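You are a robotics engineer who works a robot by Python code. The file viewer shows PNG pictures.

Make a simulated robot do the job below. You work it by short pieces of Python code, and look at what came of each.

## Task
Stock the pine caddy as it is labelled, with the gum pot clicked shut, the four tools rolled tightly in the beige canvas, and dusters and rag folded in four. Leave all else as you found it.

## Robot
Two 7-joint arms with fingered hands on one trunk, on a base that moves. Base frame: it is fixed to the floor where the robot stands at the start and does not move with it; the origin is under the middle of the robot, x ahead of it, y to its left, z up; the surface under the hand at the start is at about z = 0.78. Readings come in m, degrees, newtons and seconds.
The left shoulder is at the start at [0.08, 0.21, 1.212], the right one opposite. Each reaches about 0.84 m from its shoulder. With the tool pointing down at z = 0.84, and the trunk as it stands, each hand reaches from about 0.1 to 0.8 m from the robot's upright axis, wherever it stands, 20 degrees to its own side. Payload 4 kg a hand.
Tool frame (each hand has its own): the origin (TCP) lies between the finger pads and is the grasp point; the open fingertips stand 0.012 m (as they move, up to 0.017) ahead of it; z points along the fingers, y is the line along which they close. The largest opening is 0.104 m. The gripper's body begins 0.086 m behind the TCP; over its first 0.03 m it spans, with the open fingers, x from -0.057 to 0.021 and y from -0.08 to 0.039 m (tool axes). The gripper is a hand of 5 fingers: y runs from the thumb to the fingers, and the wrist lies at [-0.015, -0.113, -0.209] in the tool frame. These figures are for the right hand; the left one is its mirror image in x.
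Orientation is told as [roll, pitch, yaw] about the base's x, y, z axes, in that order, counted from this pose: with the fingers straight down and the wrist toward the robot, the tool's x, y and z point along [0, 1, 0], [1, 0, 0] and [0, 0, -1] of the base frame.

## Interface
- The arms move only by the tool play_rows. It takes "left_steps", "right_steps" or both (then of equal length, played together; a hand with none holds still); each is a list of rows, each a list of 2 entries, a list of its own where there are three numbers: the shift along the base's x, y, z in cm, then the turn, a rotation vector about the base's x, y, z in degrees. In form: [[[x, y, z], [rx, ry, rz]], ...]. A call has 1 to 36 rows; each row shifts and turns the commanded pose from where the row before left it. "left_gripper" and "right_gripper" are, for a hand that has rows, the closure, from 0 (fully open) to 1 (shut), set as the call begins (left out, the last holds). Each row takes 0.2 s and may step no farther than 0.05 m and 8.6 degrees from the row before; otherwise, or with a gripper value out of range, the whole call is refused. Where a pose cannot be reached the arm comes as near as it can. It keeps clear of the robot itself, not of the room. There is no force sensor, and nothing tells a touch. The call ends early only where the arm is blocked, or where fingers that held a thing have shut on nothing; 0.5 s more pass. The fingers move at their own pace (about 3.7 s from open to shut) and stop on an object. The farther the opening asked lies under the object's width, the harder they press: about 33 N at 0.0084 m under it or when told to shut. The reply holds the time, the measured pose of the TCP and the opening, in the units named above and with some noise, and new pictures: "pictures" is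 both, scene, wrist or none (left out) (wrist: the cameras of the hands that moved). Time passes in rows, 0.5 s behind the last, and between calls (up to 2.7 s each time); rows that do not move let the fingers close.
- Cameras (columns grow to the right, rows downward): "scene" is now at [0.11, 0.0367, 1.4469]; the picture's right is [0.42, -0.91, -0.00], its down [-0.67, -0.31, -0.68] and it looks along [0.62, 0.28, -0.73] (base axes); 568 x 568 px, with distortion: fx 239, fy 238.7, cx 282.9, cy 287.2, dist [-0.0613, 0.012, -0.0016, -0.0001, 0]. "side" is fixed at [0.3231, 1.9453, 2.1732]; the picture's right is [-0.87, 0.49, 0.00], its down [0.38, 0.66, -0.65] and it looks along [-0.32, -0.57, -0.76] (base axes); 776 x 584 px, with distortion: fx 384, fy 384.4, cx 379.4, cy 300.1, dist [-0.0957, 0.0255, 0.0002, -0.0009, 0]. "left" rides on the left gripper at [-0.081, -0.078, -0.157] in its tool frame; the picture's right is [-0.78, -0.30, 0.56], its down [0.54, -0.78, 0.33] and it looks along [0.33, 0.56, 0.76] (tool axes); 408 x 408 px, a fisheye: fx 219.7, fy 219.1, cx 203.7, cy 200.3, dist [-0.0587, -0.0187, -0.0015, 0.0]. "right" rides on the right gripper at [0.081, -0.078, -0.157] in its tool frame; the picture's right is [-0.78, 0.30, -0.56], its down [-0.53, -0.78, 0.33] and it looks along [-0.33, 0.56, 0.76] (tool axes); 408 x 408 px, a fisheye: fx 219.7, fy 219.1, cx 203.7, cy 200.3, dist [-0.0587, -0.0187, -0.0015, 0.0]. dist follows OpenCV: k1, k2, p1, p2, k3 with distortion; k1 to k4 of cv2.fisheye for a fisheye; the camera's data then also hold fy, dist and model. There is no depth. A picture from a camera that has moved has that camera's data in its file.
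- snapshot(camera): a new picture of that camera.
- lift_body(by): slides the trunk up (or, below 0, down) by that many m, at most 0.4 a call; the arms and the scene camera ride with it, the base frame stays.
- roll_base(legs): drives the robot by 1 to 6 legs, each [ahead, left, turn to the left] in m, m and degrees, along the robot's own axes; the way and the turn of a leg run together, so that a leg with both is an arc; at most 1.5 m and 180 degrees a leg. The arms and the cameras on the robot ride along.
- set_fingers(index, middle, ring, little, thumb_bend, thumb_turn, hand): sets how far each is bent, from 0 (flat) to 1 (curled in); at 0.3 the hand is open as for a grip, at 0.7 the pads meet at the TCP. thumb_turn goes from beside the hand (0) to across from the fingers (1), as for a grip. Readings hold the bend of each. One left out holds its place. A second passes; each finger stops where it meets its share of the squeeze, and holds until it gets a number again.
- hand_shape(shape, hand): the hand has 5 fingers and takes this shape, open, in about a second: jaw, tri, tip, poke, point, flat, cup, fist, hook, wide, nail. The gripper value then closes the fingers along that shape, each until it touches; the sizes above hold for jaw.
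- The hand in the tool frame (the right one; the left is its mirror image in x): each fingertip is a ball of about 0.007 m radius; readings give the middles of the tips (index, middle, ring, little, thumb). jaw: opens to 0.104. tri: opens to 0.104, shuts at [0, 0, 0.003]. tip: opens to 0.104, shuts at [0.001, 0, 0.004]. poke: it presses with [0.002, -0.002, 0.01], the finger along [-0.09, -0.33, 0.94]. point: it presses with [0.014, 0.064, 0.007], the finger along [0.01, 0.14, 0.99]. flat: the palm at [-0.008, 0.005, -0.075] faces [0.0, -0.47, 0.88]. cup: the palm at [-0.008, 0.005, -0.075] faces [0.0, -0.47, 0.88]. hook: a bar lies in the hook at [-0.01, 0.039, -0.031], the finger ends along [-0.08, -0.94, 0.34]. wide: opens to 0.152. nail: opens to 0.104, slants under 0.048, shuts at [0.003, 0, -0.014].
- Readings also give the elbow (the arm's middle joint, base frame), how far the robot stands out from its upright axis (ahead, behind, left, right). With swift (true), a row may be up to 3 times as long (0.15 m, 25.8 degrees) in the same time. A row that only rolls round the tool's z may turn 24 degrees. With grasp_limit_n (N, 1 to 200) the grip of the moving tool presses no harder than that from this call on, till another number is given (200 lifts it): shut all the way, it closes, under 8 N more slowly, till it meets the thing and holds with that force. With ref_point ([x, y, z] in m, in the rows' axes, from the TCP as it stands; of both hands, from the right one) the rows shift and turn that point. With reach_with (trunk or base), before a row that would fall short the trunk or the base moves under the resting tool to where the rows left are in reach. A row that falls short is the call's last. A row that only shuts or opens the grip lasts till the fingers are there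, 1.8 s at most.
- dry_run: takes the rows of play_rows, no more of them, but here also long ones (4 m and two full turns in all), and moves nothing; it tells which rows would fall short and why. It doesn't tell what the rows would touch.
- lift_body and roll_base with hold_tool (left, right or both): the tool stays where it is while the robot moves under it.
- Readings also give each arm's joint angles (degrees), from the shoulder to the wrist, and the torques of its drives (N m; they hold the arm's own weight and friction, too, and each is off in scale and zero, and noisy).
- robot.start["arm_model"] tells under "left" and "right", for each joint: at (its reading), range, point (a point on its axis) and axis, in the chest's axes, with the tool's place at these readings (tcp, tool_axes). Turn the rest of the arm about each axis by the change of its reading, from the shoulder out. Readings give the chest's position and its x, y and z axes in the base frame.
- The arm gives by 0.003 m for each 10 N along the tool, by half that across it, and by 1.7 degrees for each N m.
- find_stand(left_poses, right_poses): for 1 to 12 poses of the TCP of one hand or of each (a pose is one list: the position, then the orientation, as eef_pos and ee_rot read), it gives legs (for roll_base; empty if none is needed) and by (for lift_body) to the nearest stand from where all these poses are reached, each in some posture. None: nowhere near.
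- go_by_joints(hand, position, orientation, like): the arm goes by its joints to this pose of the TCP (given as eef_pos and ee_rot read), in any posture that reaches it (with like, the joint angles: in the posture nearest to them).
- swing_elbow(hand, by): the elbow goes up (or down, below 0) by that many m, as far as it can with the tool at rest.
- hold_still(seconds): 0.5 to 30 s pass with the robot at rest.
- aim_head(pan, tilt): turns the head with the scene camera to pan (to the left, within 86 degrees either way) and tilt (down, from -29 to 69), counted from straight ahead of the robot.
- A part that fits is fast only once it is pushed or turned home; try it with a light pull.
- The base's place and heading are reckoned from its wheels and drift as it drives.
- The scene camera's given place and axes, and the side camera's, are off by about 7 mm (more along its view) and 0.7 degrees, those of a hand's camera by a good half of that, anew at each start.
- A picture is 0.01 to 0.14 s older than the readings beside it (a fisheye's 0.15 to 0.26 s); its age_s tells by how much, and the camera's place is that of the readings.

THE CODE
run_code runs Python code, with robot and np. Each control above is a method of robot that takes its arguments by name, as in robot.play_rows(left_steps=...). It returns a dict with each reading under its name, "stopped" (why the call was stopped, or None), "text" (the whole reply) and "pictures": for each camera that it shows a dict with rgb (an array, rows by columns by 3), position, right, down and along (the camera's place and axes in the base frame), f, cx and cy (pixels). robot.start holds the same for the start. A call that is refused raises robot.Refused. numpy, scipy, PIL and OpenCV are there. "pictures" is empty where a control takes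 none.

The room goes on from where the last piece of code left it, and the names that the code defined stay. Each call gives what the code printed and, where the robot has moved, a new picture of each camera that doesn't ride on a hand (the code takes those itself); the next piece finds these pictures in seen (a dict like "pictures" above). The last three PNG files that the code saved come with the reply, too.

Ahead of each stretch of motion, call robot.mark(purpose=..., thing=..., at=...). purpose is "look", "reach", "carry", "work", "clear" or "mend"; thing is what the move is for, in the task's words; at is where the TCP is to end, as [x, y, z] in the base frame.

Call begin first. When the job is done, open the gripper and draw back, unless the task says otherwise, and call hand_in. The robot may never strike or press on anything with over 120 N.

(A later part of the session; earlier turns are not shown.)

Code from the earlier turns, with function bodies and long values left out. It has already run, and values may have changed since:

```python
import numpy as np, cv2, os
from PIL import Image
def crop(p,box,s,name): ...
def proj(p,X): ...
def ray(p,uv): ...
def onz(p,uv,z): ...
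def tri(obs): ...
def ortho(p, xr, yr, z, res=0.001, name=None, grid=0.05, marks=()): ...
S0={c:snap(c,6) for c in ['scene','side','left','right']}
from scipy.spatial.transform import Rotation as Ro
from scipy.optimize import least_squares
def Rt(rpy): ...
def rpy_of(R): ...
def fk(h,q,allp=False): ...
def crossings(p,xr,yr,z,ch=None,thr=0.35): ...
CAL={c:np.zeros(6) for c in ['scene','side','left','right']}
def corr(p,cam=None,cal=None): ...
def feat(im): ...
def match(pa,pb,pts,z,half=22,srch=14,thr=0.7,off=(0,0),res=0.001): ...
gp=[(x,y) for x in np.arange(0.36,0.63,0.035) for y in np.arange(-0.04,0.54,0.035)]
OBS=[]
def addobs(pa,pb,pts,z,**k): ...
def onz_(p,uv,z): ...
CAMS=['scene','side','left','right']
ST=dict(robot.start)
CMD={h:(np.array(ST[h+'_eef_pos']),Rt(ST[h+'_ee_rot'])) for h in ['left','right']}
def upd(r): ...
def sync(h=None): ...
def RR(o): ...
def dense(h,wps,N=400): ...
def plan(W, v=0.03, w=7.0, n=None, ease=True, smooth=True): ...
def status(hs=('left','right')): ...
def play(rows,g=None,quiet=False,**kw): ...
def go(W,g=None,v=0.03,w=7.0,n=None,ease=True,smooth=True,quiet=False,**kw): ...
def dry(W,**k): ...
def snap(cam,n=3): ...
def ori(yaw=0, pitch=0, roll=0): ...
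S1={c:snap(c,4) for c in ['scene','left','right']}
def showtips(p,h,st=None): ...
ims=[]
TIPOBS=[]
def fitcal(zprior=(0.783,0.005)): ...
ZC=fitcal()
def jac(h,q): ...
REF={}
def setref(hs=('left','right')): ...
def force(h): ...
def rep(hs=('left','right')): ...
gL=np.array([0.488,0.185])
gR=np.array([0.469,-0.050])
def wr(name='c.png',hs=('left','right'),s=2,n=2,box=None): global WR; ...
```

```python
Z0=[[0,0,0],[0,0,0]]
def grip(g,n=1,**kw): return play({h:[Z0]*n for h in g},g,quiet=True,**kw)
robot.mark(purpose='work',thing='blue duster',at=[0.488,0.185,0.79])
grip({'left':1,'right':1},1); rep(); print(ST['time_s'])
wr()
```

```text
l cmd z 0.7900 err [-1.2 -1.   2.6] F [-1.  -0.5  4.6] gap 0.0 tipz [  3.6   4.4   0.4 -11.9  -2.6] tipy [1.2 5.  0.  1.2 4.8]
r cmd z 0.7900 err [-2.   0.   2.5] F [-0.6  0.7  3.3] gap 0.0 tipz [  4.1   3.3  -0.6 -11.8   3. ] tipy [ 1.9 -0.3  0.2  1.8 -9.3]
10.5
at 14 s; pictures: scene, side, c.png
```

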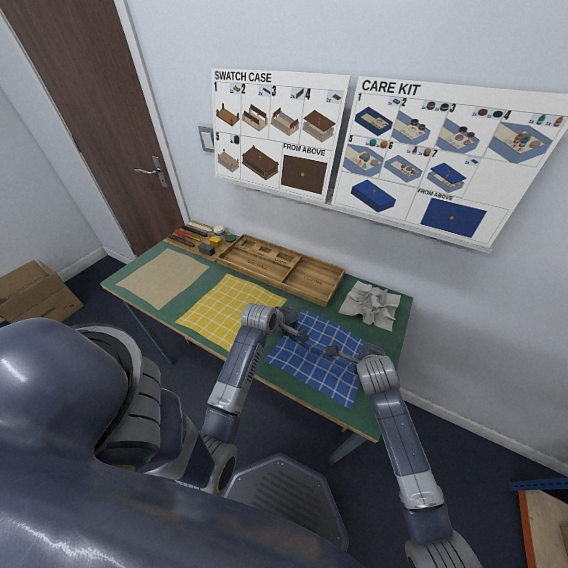

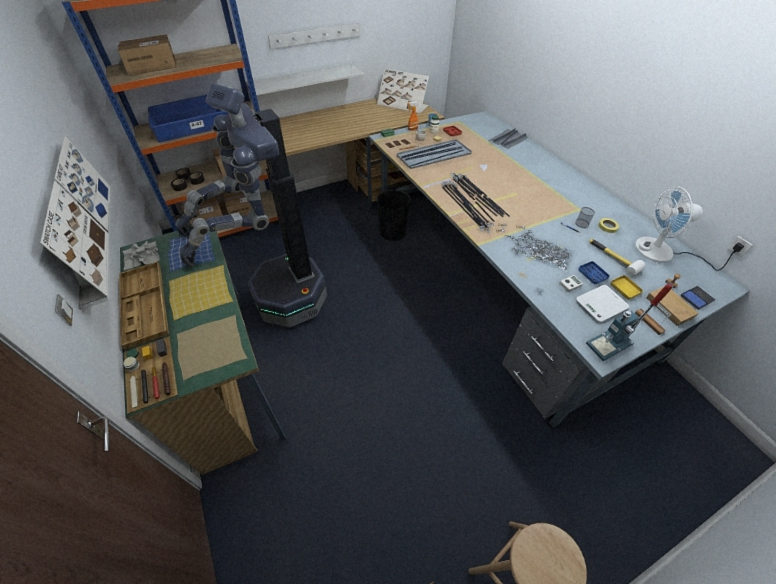

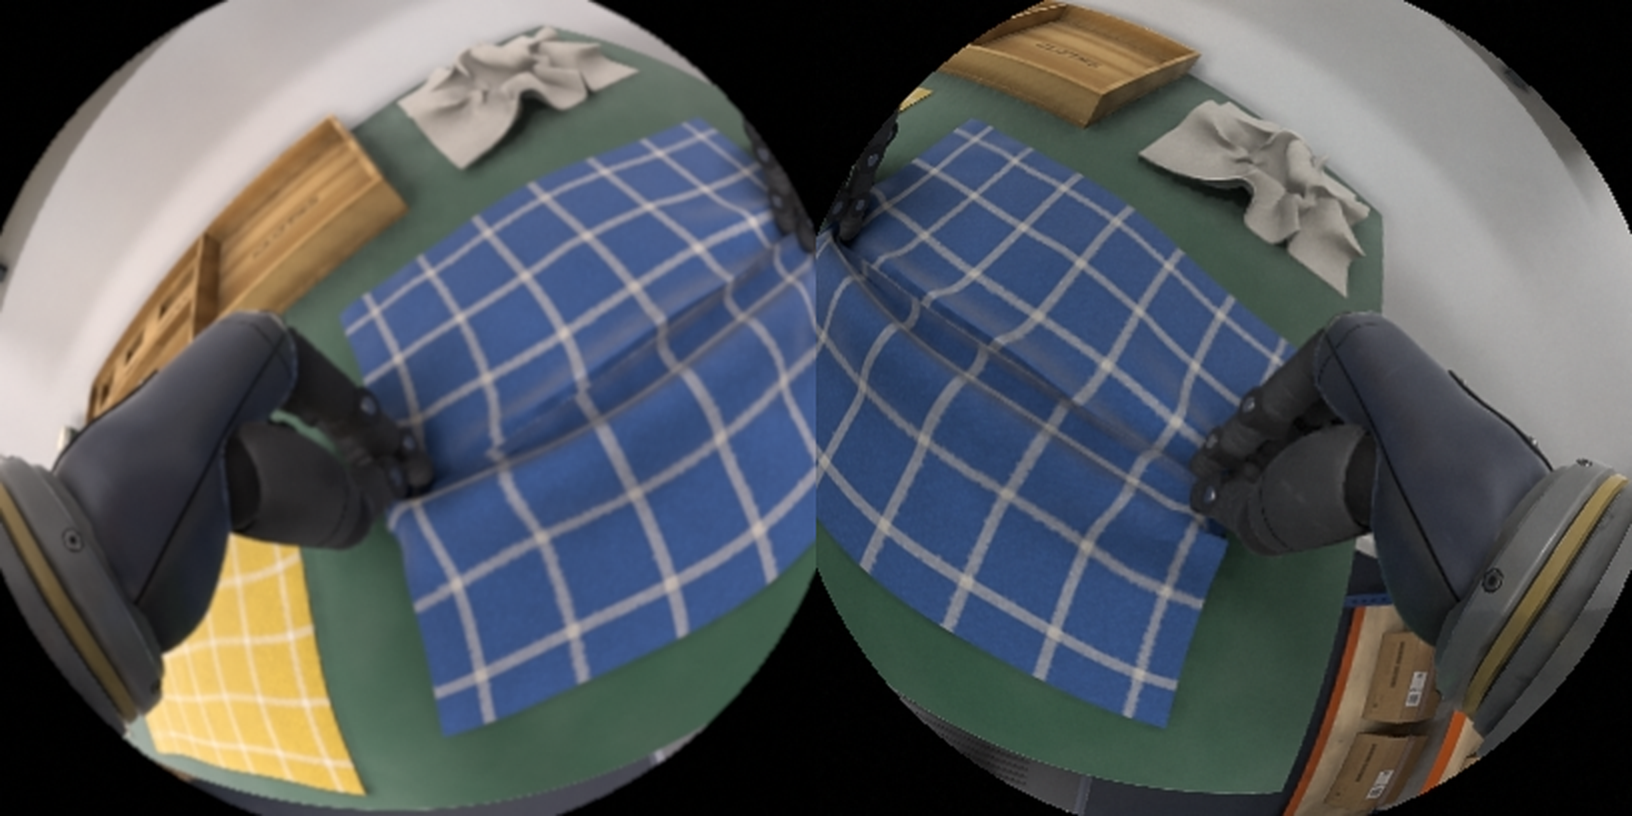

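```python
robot.mark(purpose='work',thing='blue duster',at=[0.488,0.185,0.95])
go({'left':[([*gL,0.835],None)],'right':[([*gR,0.835],None)]},v=0.012,quiet=True); rep(); print(ST['left_fingertips'],ST['right_fingertips'])
wr()
```

```text
l cmd z 0.8350 err [-1.4 -0.3  0.9] F [-0.9 -1.5  0.4] gap 0.0 tipz [  3.5   5.1   0.4 -11.9  -2.7] tipy [0.5 7.  0.  1.2 7.3]
r cmd z 0.8350 err [-0.9 -0.2  1.3] F [ 0.8  2.3 -1.1] gap 0.0 tipz [  4.9   3.3  -0.6 -11.8   3.4] tipy [ 2.4 -0.3  0.2  1.8 -9.1]
[[-0.007, 0.0005, 0.0035], [0.0103, 0.007, 0.0051], [0.0273, 0.0, 0.0004], [0.0436, 0.0012, -0.0119], [0.0005, 0.0073, -0.0027]] [[0.0051, 0.0024, 0.0049], [-0.0104, -0.0003, 0.0033], [-0.0287, 0.0002, -0.0006], [-0.0423, 0.0018, -0.0118], [0.0005, -0.0091, 0.0034]]
at 15 s; pictures: scene, side, c.png
```

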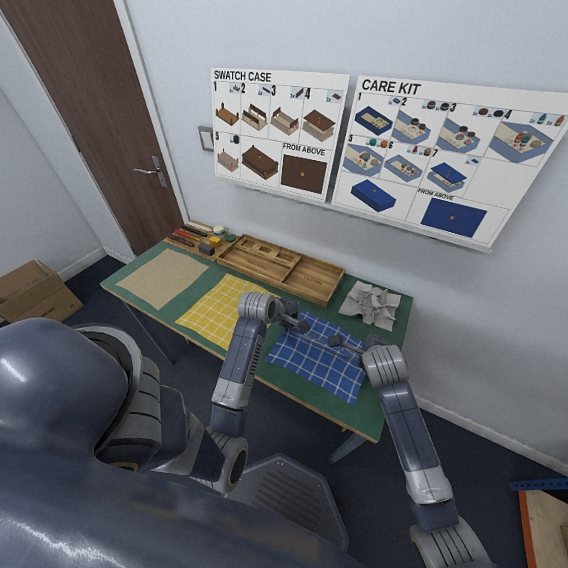

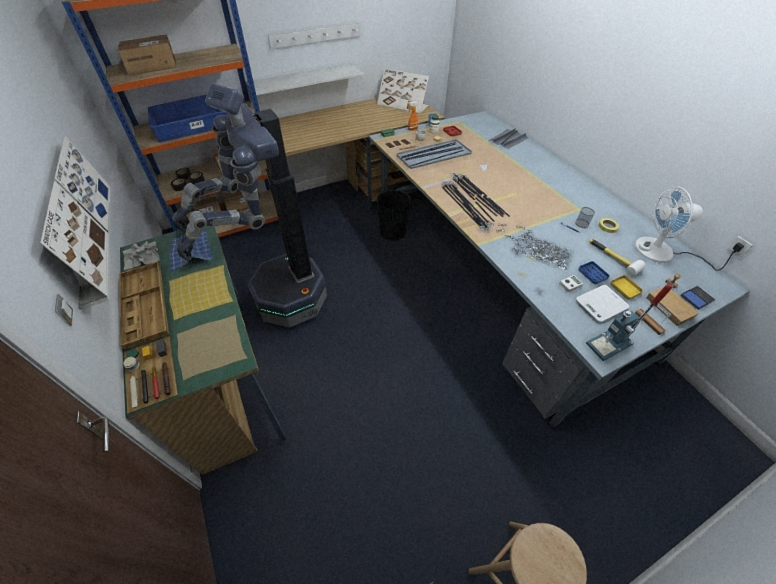

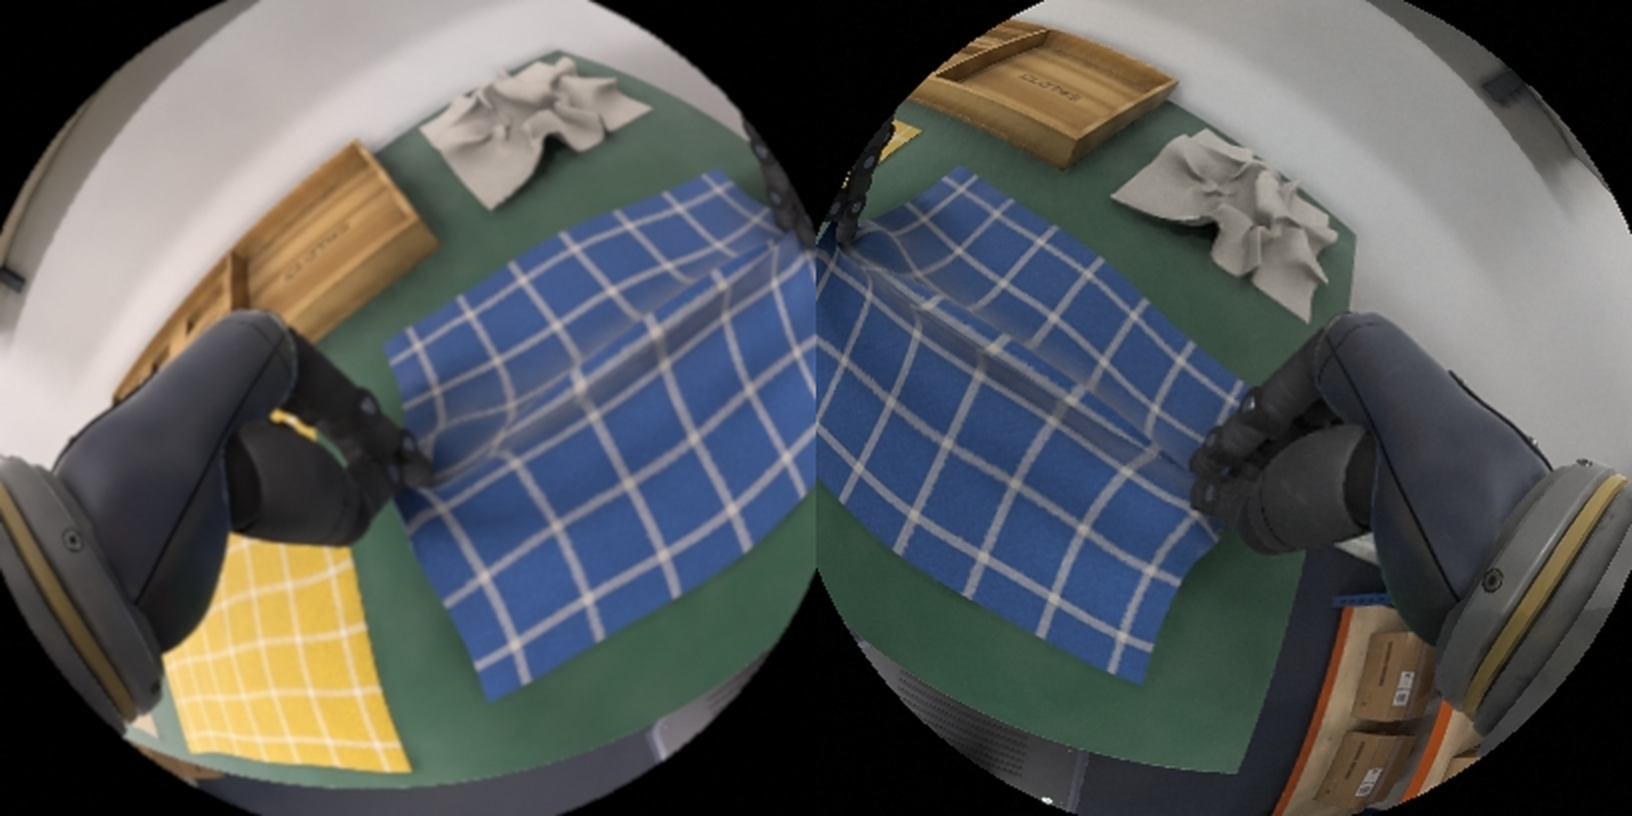

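```python
ex=np.array([np.cos(np.radians(-4.5)),np.sin(np.radians(-4.5)),0]); ey=np.array([-ex[1],ex[0],0]); ez=np.array([0,0,1.])
aL=np.array([*gL,0]); aR=np.array([*gR,0])
def both(lst,**k):
    # lst: (dx along ex, z, pitch)
    return go({'left':[(aL+ex*d+ez*z,ori(-4.5,p,-2)) for d,z,p in lst],'right':[(aR+ex*d+ez*z,ori(-4.5,p,2)) for d,z,p in lst]},**k)
robot.mark(purpose='work',thing='blue duster',at=[0.55,0.18,0.925])
both([(0.02,0.89,0),(0.06,0.925,0)],v=0.015,quiet=True); rep()
wr()
sd=snap('side',3); crop(sd,(120,170,280,300),6,'a.png')
```

```text
l cmd z 0.9250 err [-0.6 -1.   0.8] F [-0.3 -0.2 -3.9] gap 0.0 tipz [  3.5   5.1   0.4 -11.9  -2.7] tipy [0.5 7.  0.  1.2 7.3]
r cmd z 0.9250 err [-0.7 -0.4  0.8] F [ 1.6  2.9 -5.2] gap 0.0 tipz [  4.1   3.3  -0.6 -11.8   3.4] tipy [ 2.5 -0.3  0.2  1.8 -9.1]
at 18 s; pictures: scene, side, c.png, a.png
```

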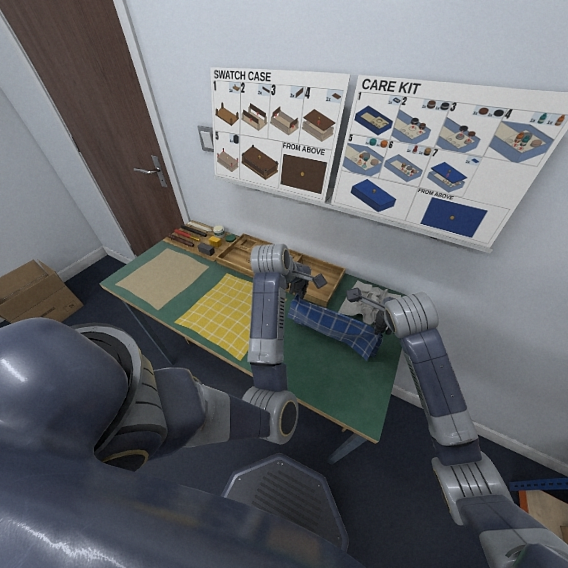

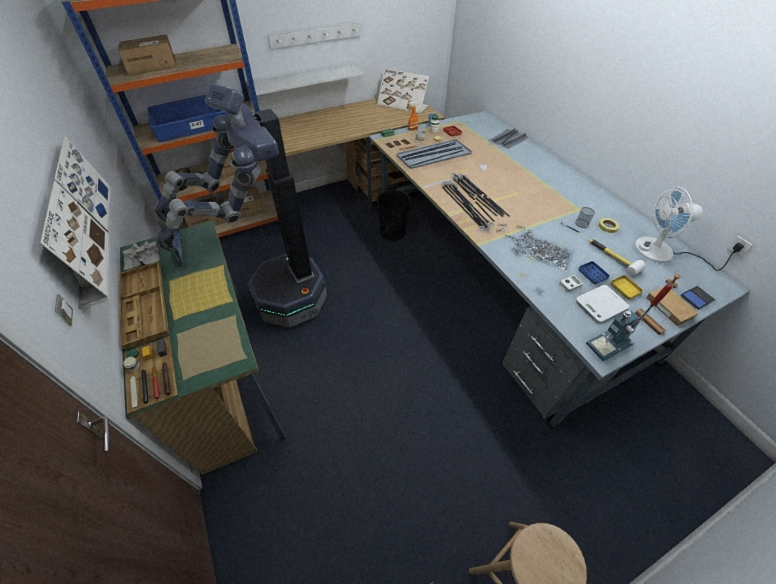

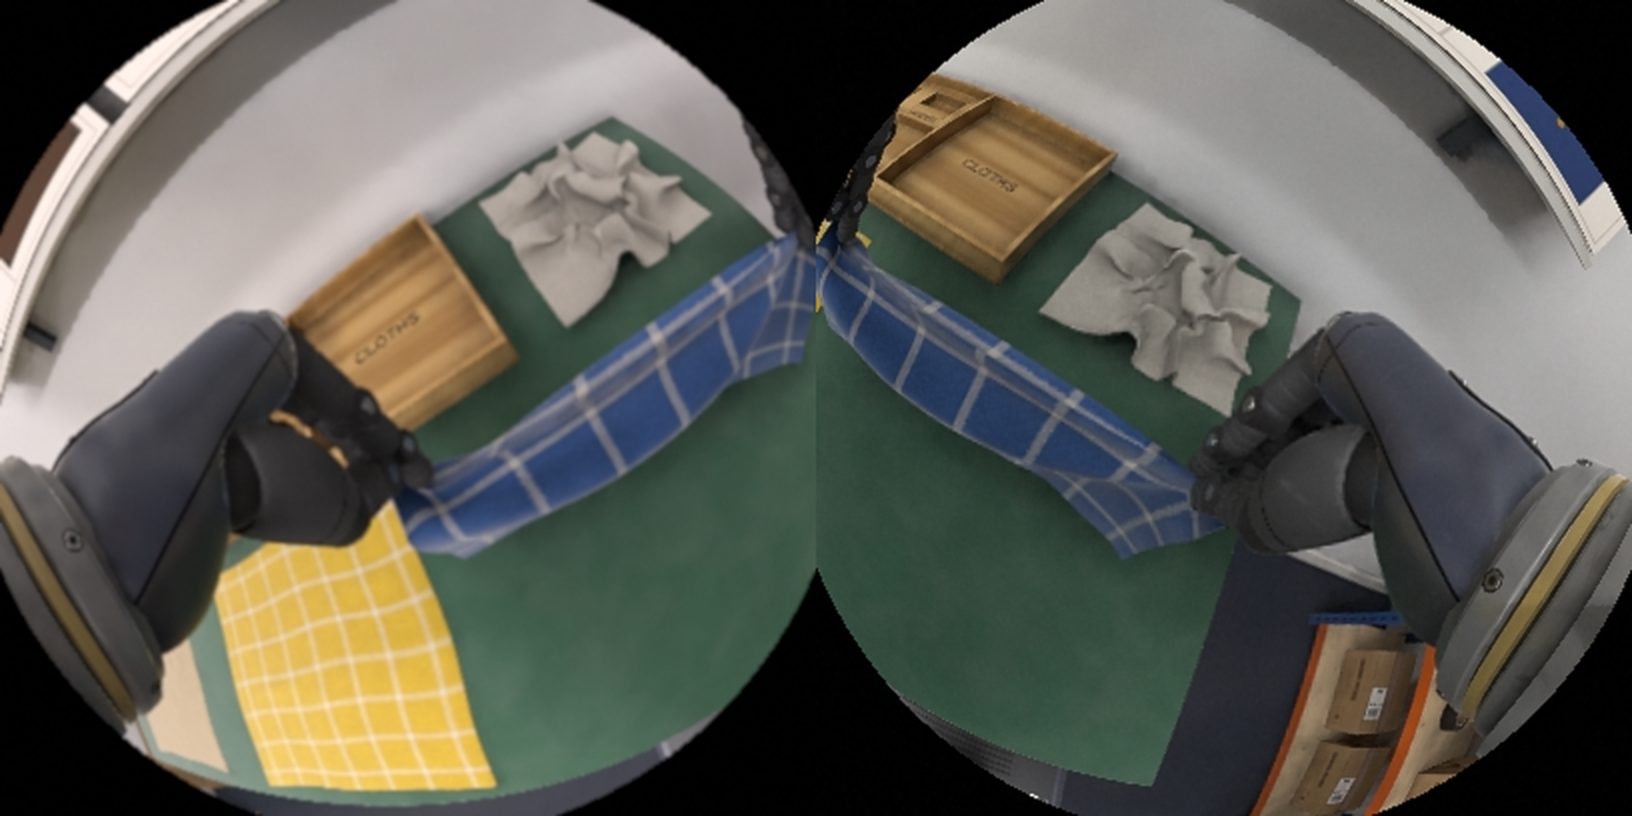

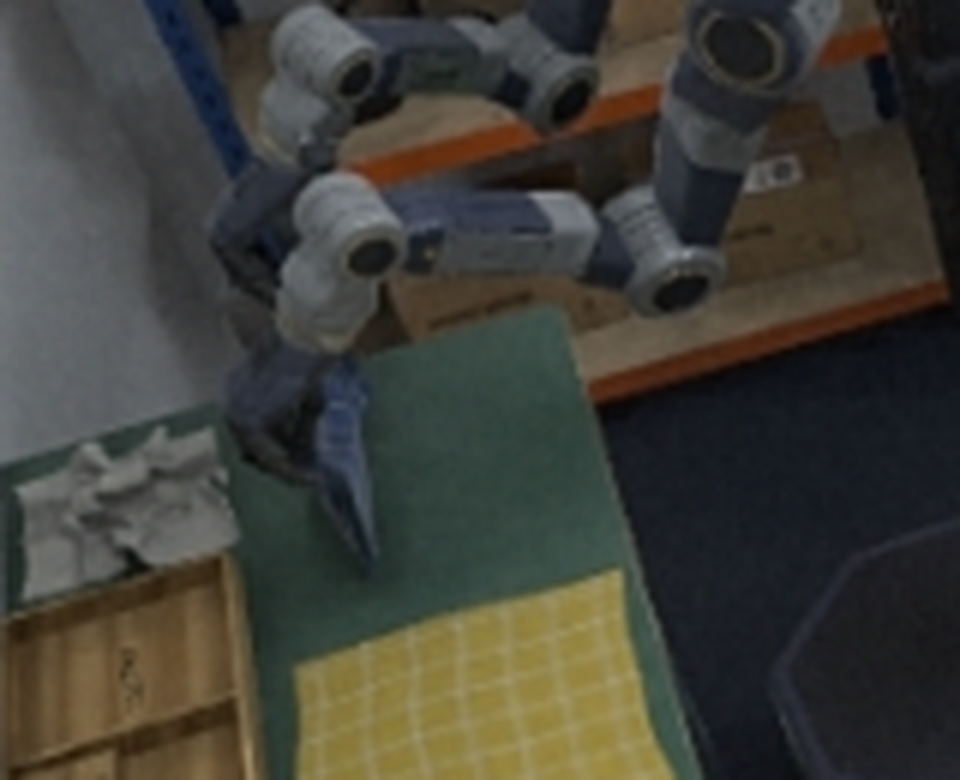

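```python
print(tri([(WR['right'],(154.5,278)),(WR['left'],(400,180))]))
print(tri([(WR['left'],(233.5,278.5)),(sd,(367/6+120,577/6+170))]))
sc=snap('scene',3); crop(sc,(260,260,420,380),8,'a.png')
```

```text
(array([ 0.4974, -0.0658,  0.7995]), [array([-0.1,  0.3]), array([-0.1, -0.3])])
(array([0.5375, 0.2122, 0.8099]), [array([-1.7, -3.3]), array([ 1.1, -0.1])])
at 18 s; pictures: a.png
```

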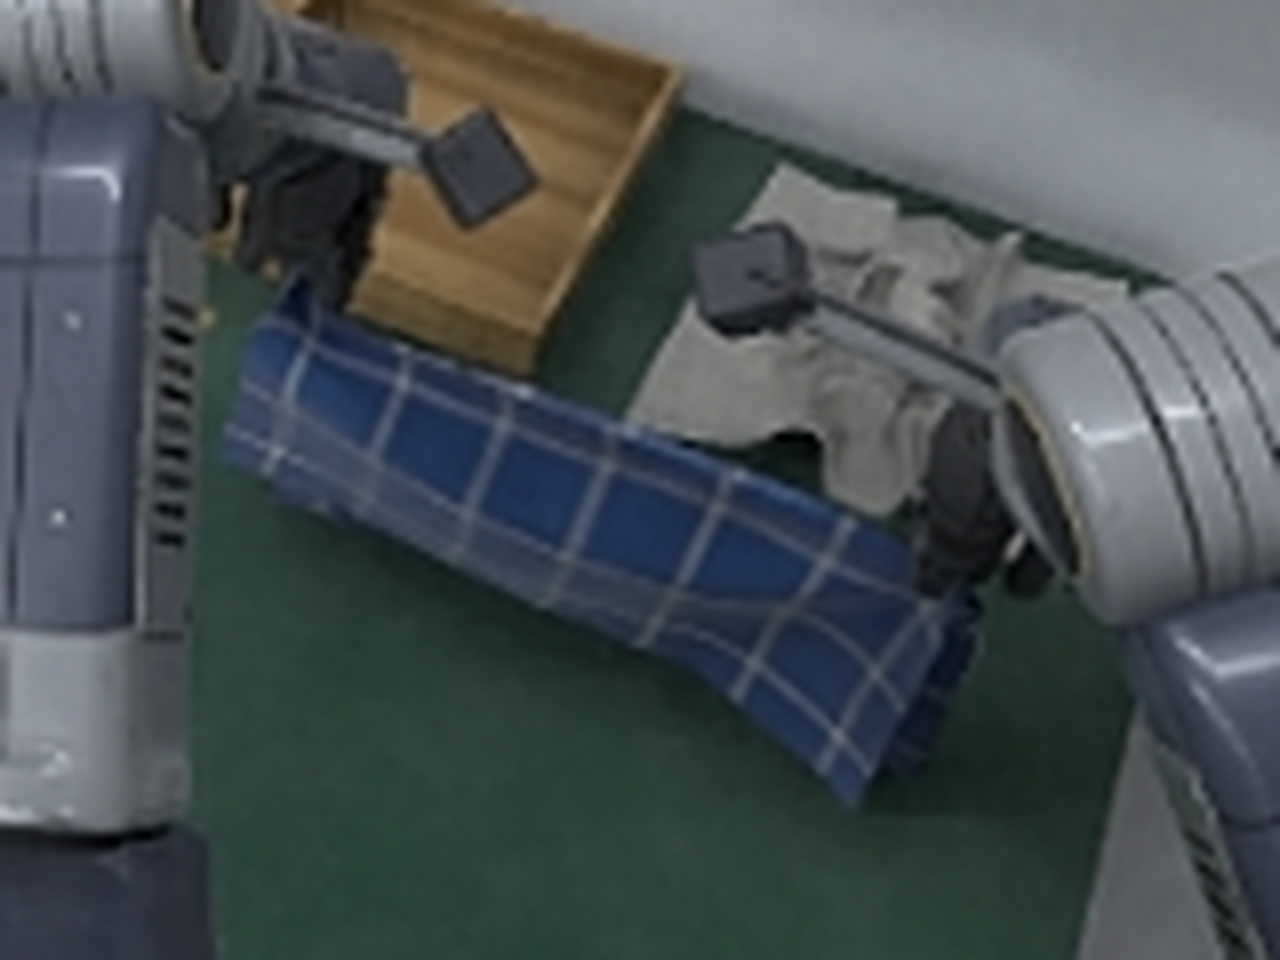

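```python
robot.mark(purpose='work',thing='blue duster',at=[0.375,0.19,0.80])
both([(0.045,0.908,0),(0.0,0.895,2),(-0.05,0.865,6),(-0.09,0.825,12),(-0.11,0.801,15)],v=0.014,quiet=True); rep()
wr()
sc=snap('scene',3); crop(sc,(240,280,420,430),7,'a.png')
```

```text
l cmd z 0.8010 err [-1.8 -0.4  1. ] F [ 9.7 -7.8 -7.7] gap 0.0 tipz [  3.5   5.1   0.4 -11.9  -2.7] tipy [0.5 7.  0.  1.2 7.3]
r cmd z 0.8010 err [-2.3 -0.1  1.2] F [14.1  2.3 -8.7] gap 0.0 tipz [  4.1   3.3  -0.6 -11.8   3.4] tipy [ 2.5 -0.3  0.2  1.8 -9.1]
at 23 s; pictures: scene, side, c.png, a.png
```

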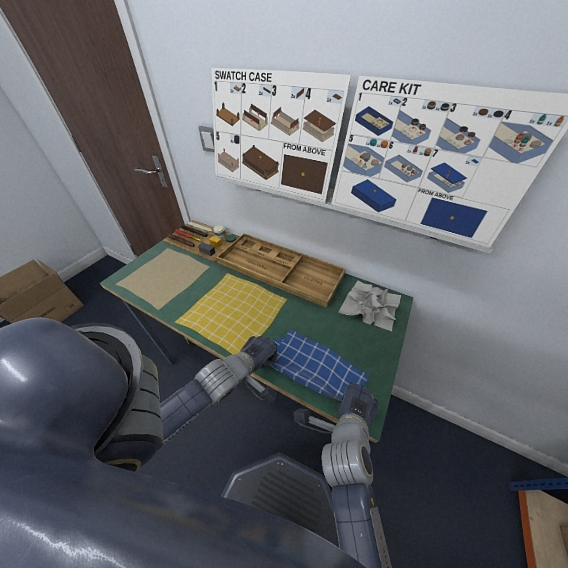

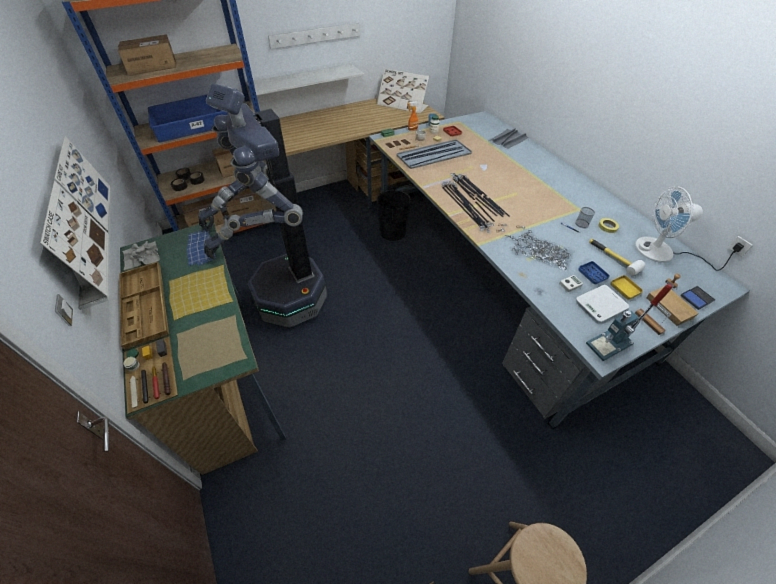

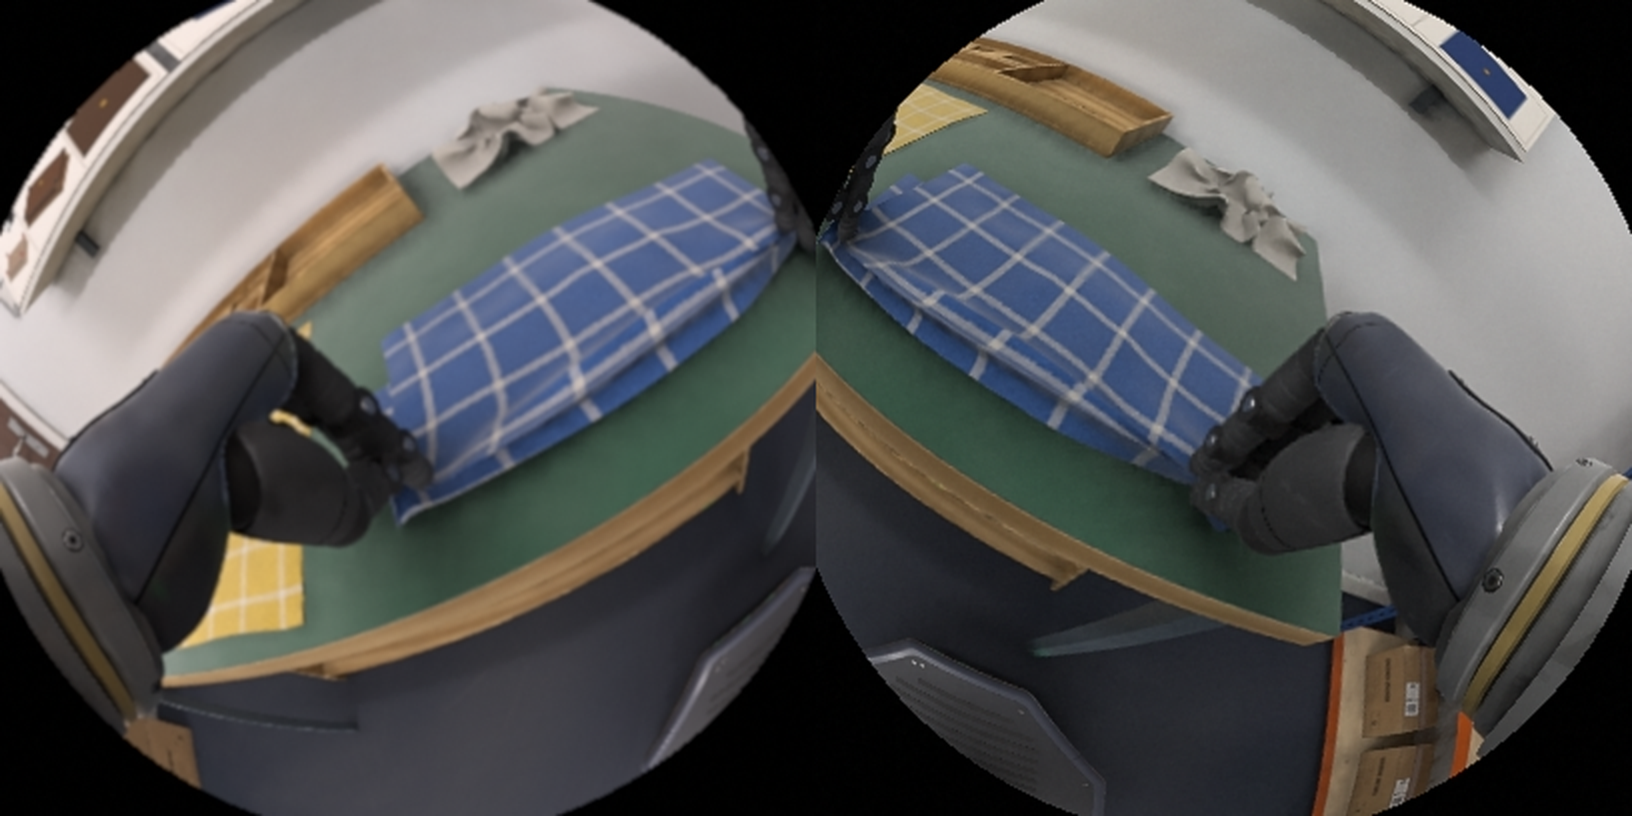

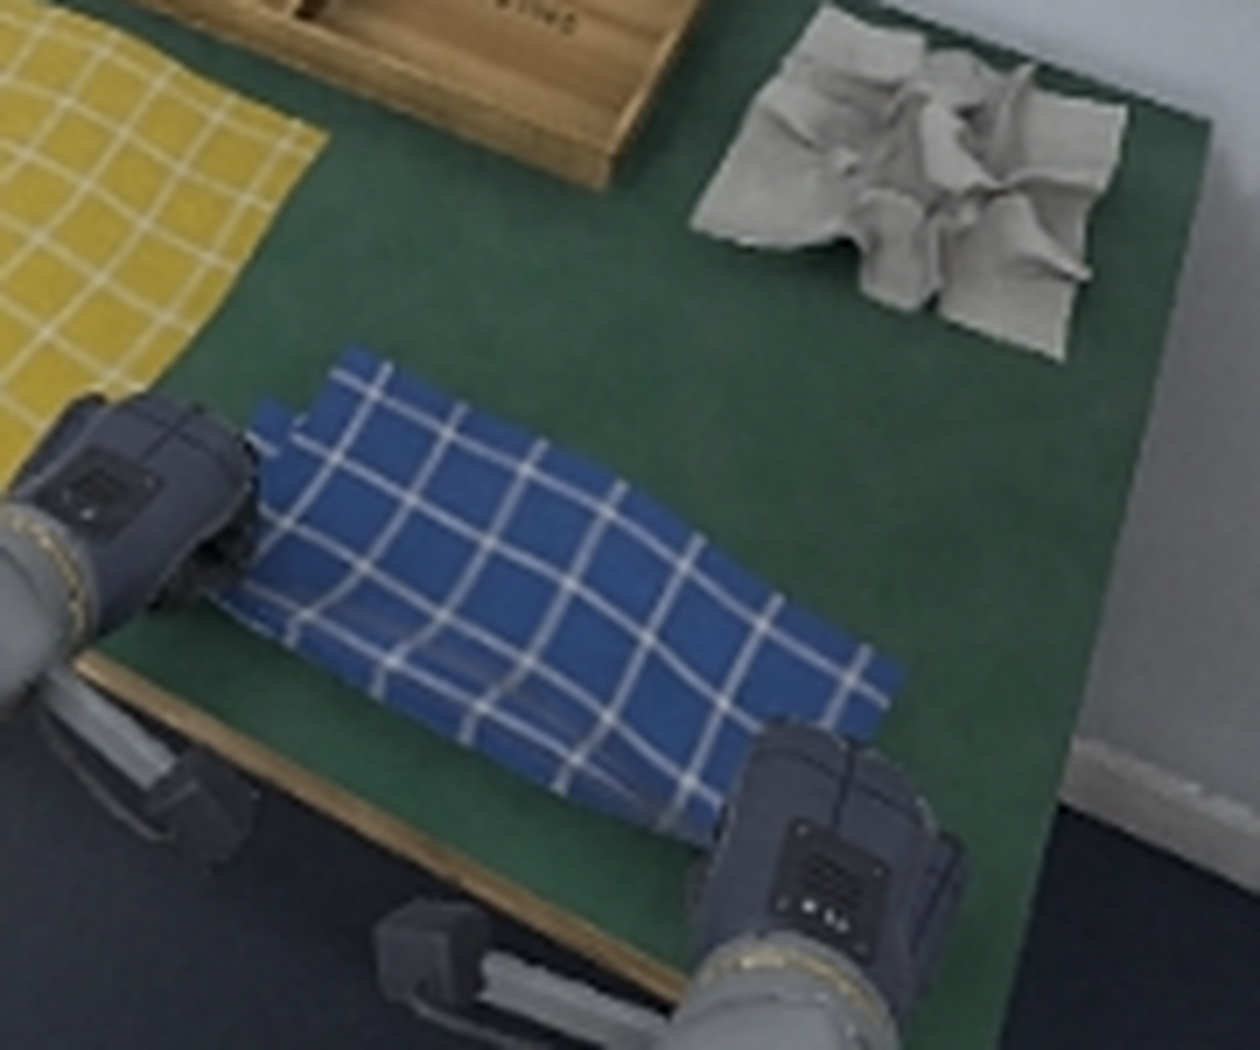

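```python
both([(-0.135,0.801,22)],v=0.008,quiet=True)
wr()
sc=snap('scene',3); ortho(sc,(0.28,0.6),(-0.15,0.3),0.786,0.0005,'a.png')
```

```text
at 24 s; pictures: scene, side, c.png, a.png
```

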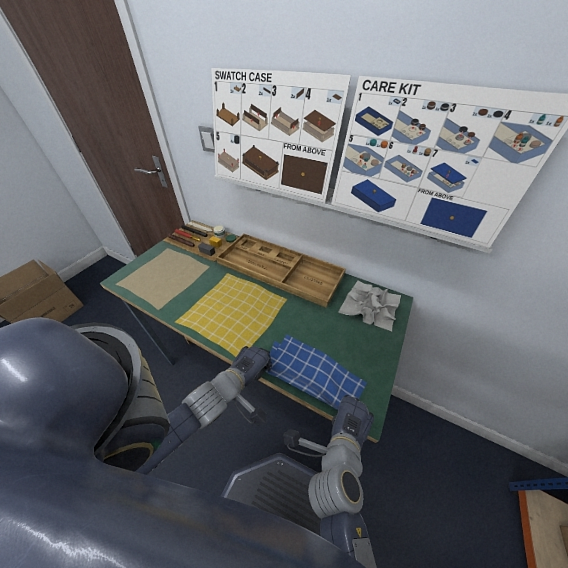

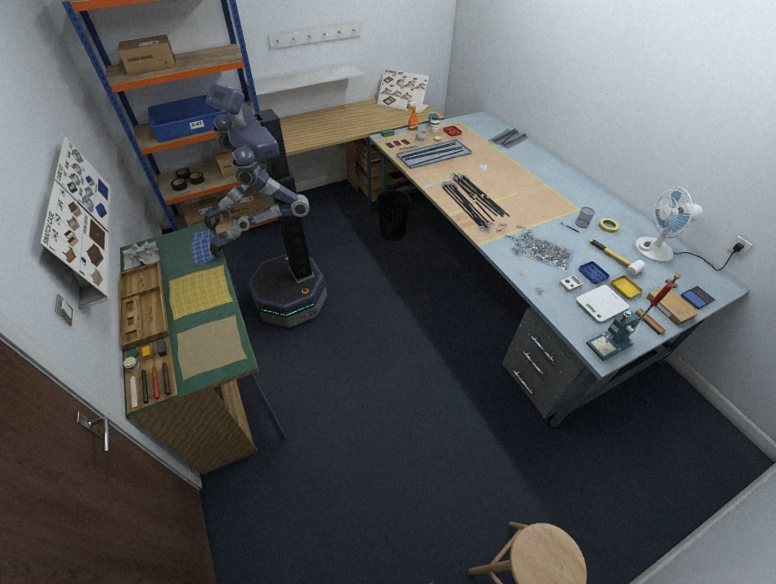

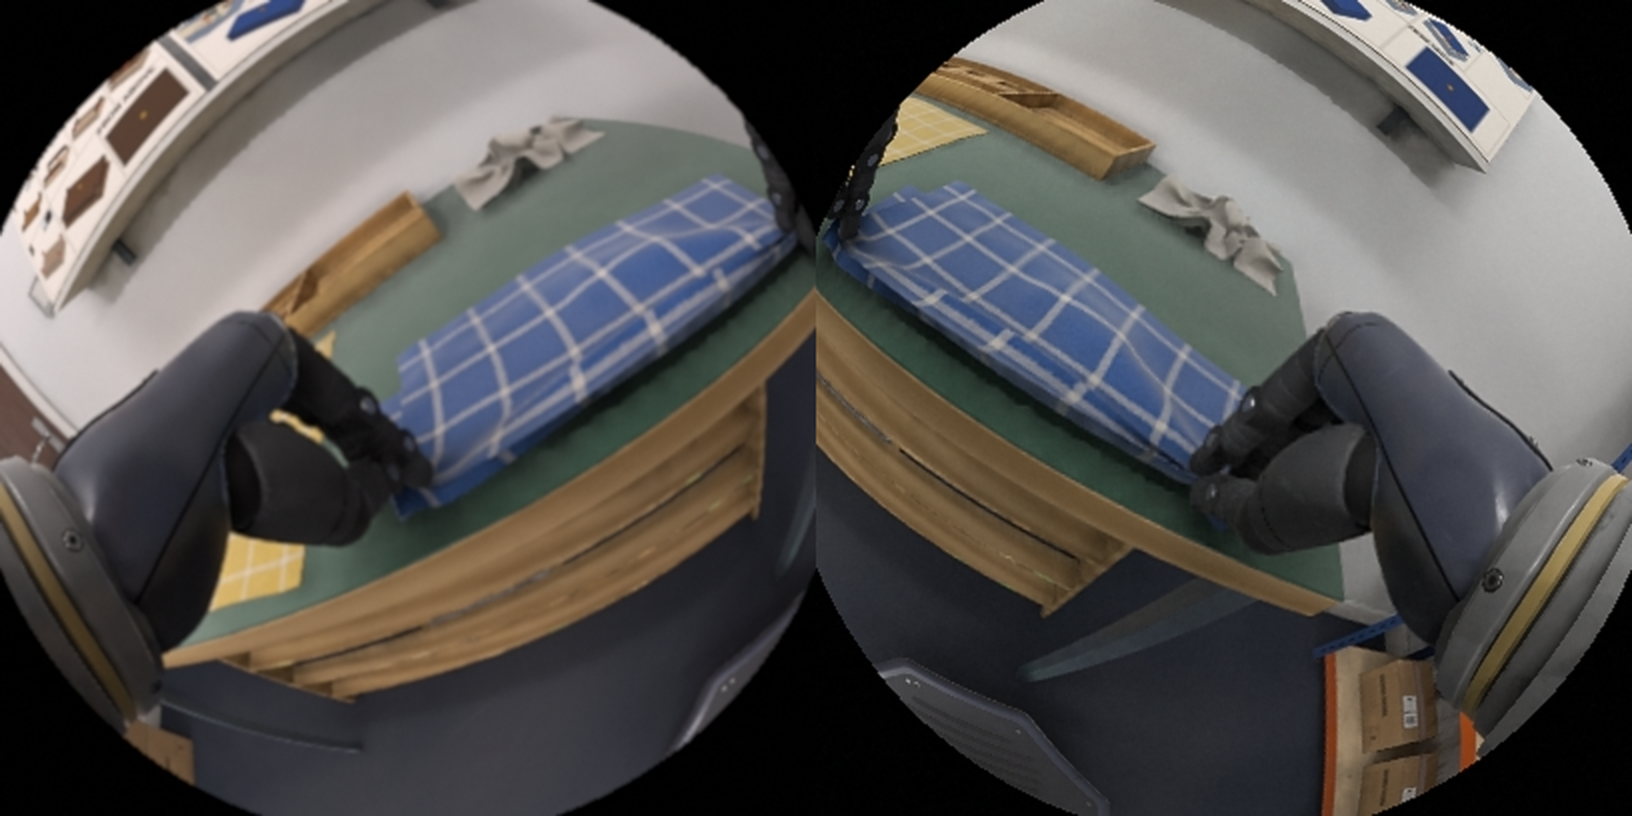

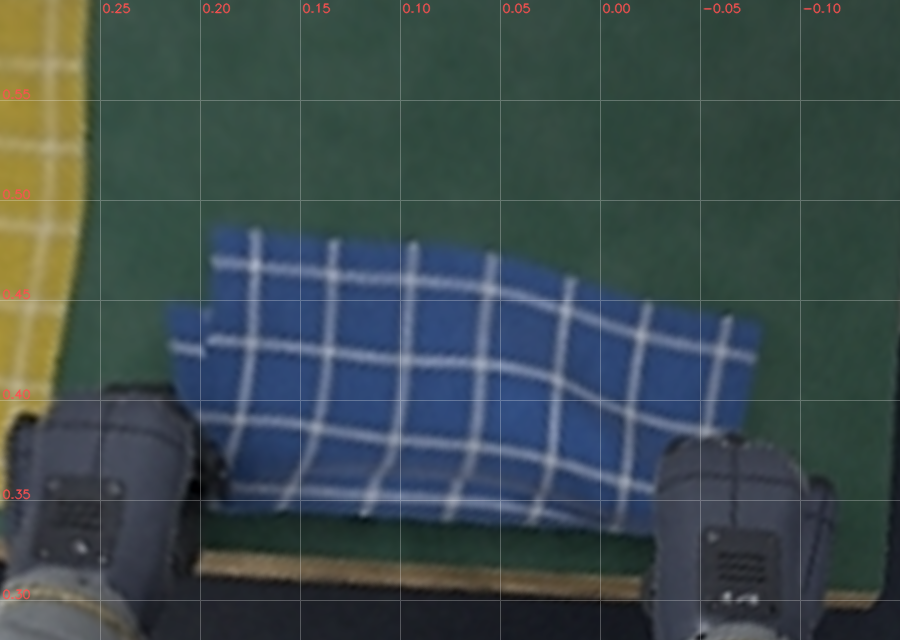

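```python
robot.mark(purpose='clear',thing='blue duster',at=[0.37,0.23,0.87])
both([(-0.135,0.803,20)],g={'left':0.55,'right':0.55},n=8,quiet=True)
go({'left':[(aL-ex*0.135+ey*0.01+ez*0.83,ori(-4.5,10,-2)),(aL-ex*0.11+ey*0.04+ez*0.87,ori(-15,0,0))],'right':[(aR-ex*0.135-ey*0.01+ez*0.83,ori(-4.5,10,2)),(aR-ex*0.11-ey*0.04+ez*0.87,ori(5,0,0))]},v=0.015)
wr()
sc=snap('scene',3); ortho(sc,(0.28,0.6),(-0.15,0.3),0.786,0.0005,'a.png')
```

```text
left pos [0.3801, 0.2329, 0.8702] rot [-0.1, -0.1, -15.0] gap 0.0472 err mm [-1.4 -0.6  0.2] q [-74.0, -36.5, 71.0, 124.7, 33.3, -70.3, 4.5] tq [0.32, -4.68, 2.48, 5.34, -0.11, 0.99, 0.04]
right pos [0.3554, -0.0818, 0.8708] rot [-0.1, -0.1, 4.9] gap 0.0468 err mm [-0.8 -0.6  0.8] q [20.8, -12.5, -47.6, 126.8, -20.3, -82.0, 14.5] tq [0.04, 1.82, -1.19, 5.1, -0.1, 0.76, -0.05]
at 28 s; pictures: scene, side, c.png, a.png
```

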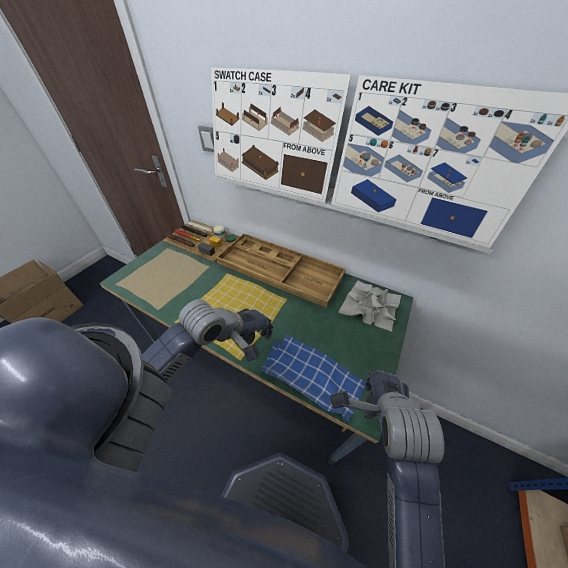

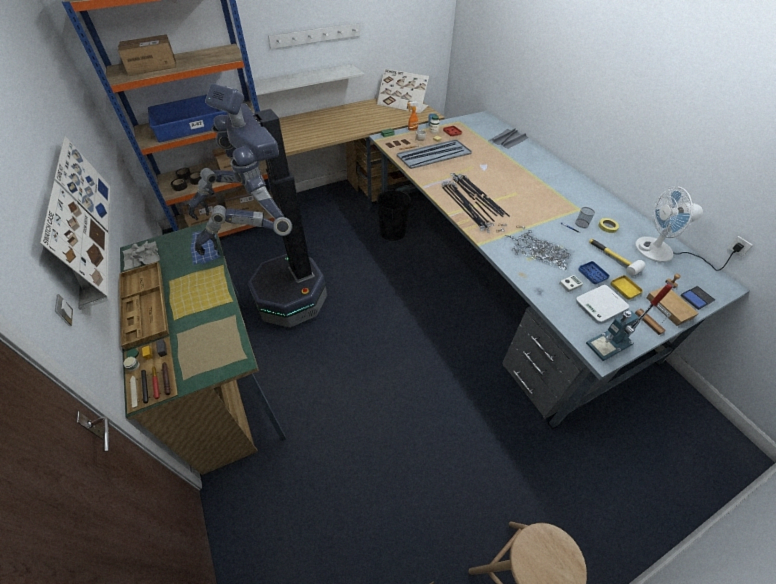

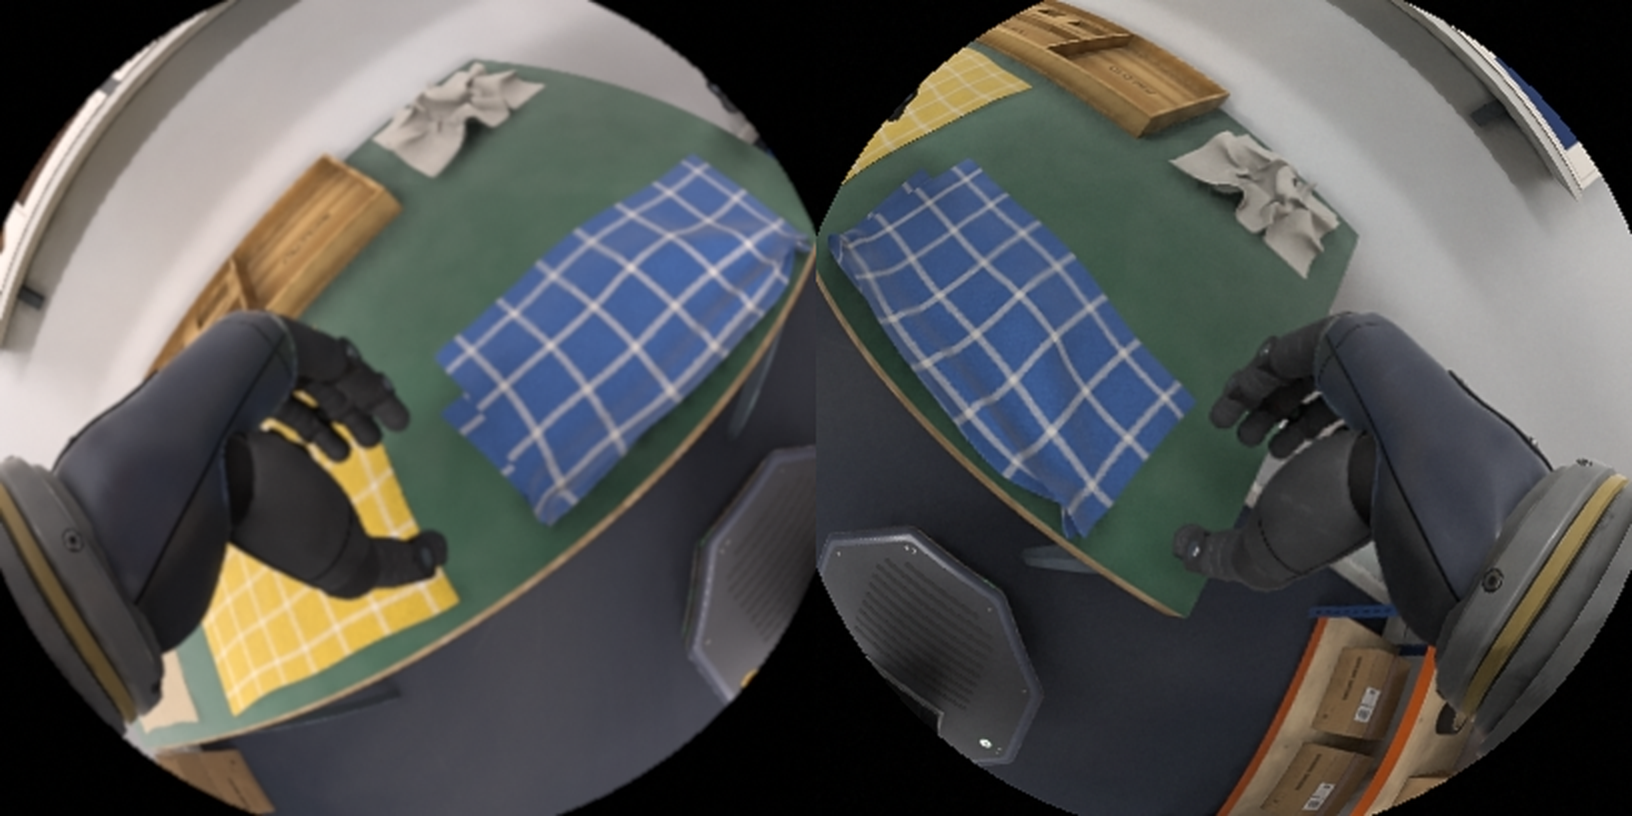

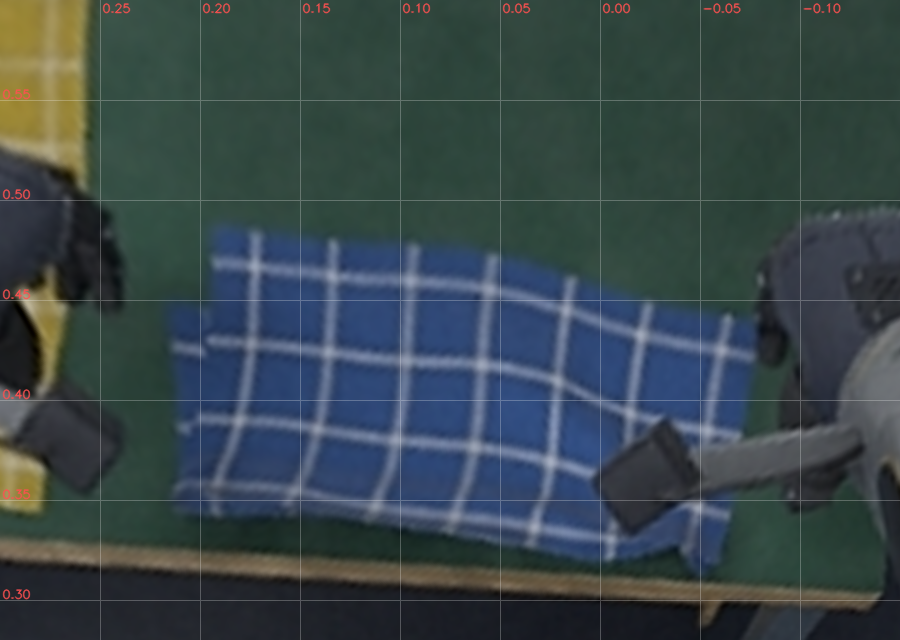

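```python
wr(n=5,s=2)
crop(WR['left'],(200,60,408,280),5,'a.png'); crop(WR['right'],(0,60,210,280),5,'b.png')
a=ortho(WR['left'],(0.28,0.52),(-0.12,0.25),0.787,0.0004); b=ortho(WR['right'],(0.28,0.52),(-0.12,0.25),0.787,0.0004)
Image.fromarray(np.vstack([a,b])).save('c.png')
```

```text
at 28 s; pictures: a.png, b.png, c.png
```

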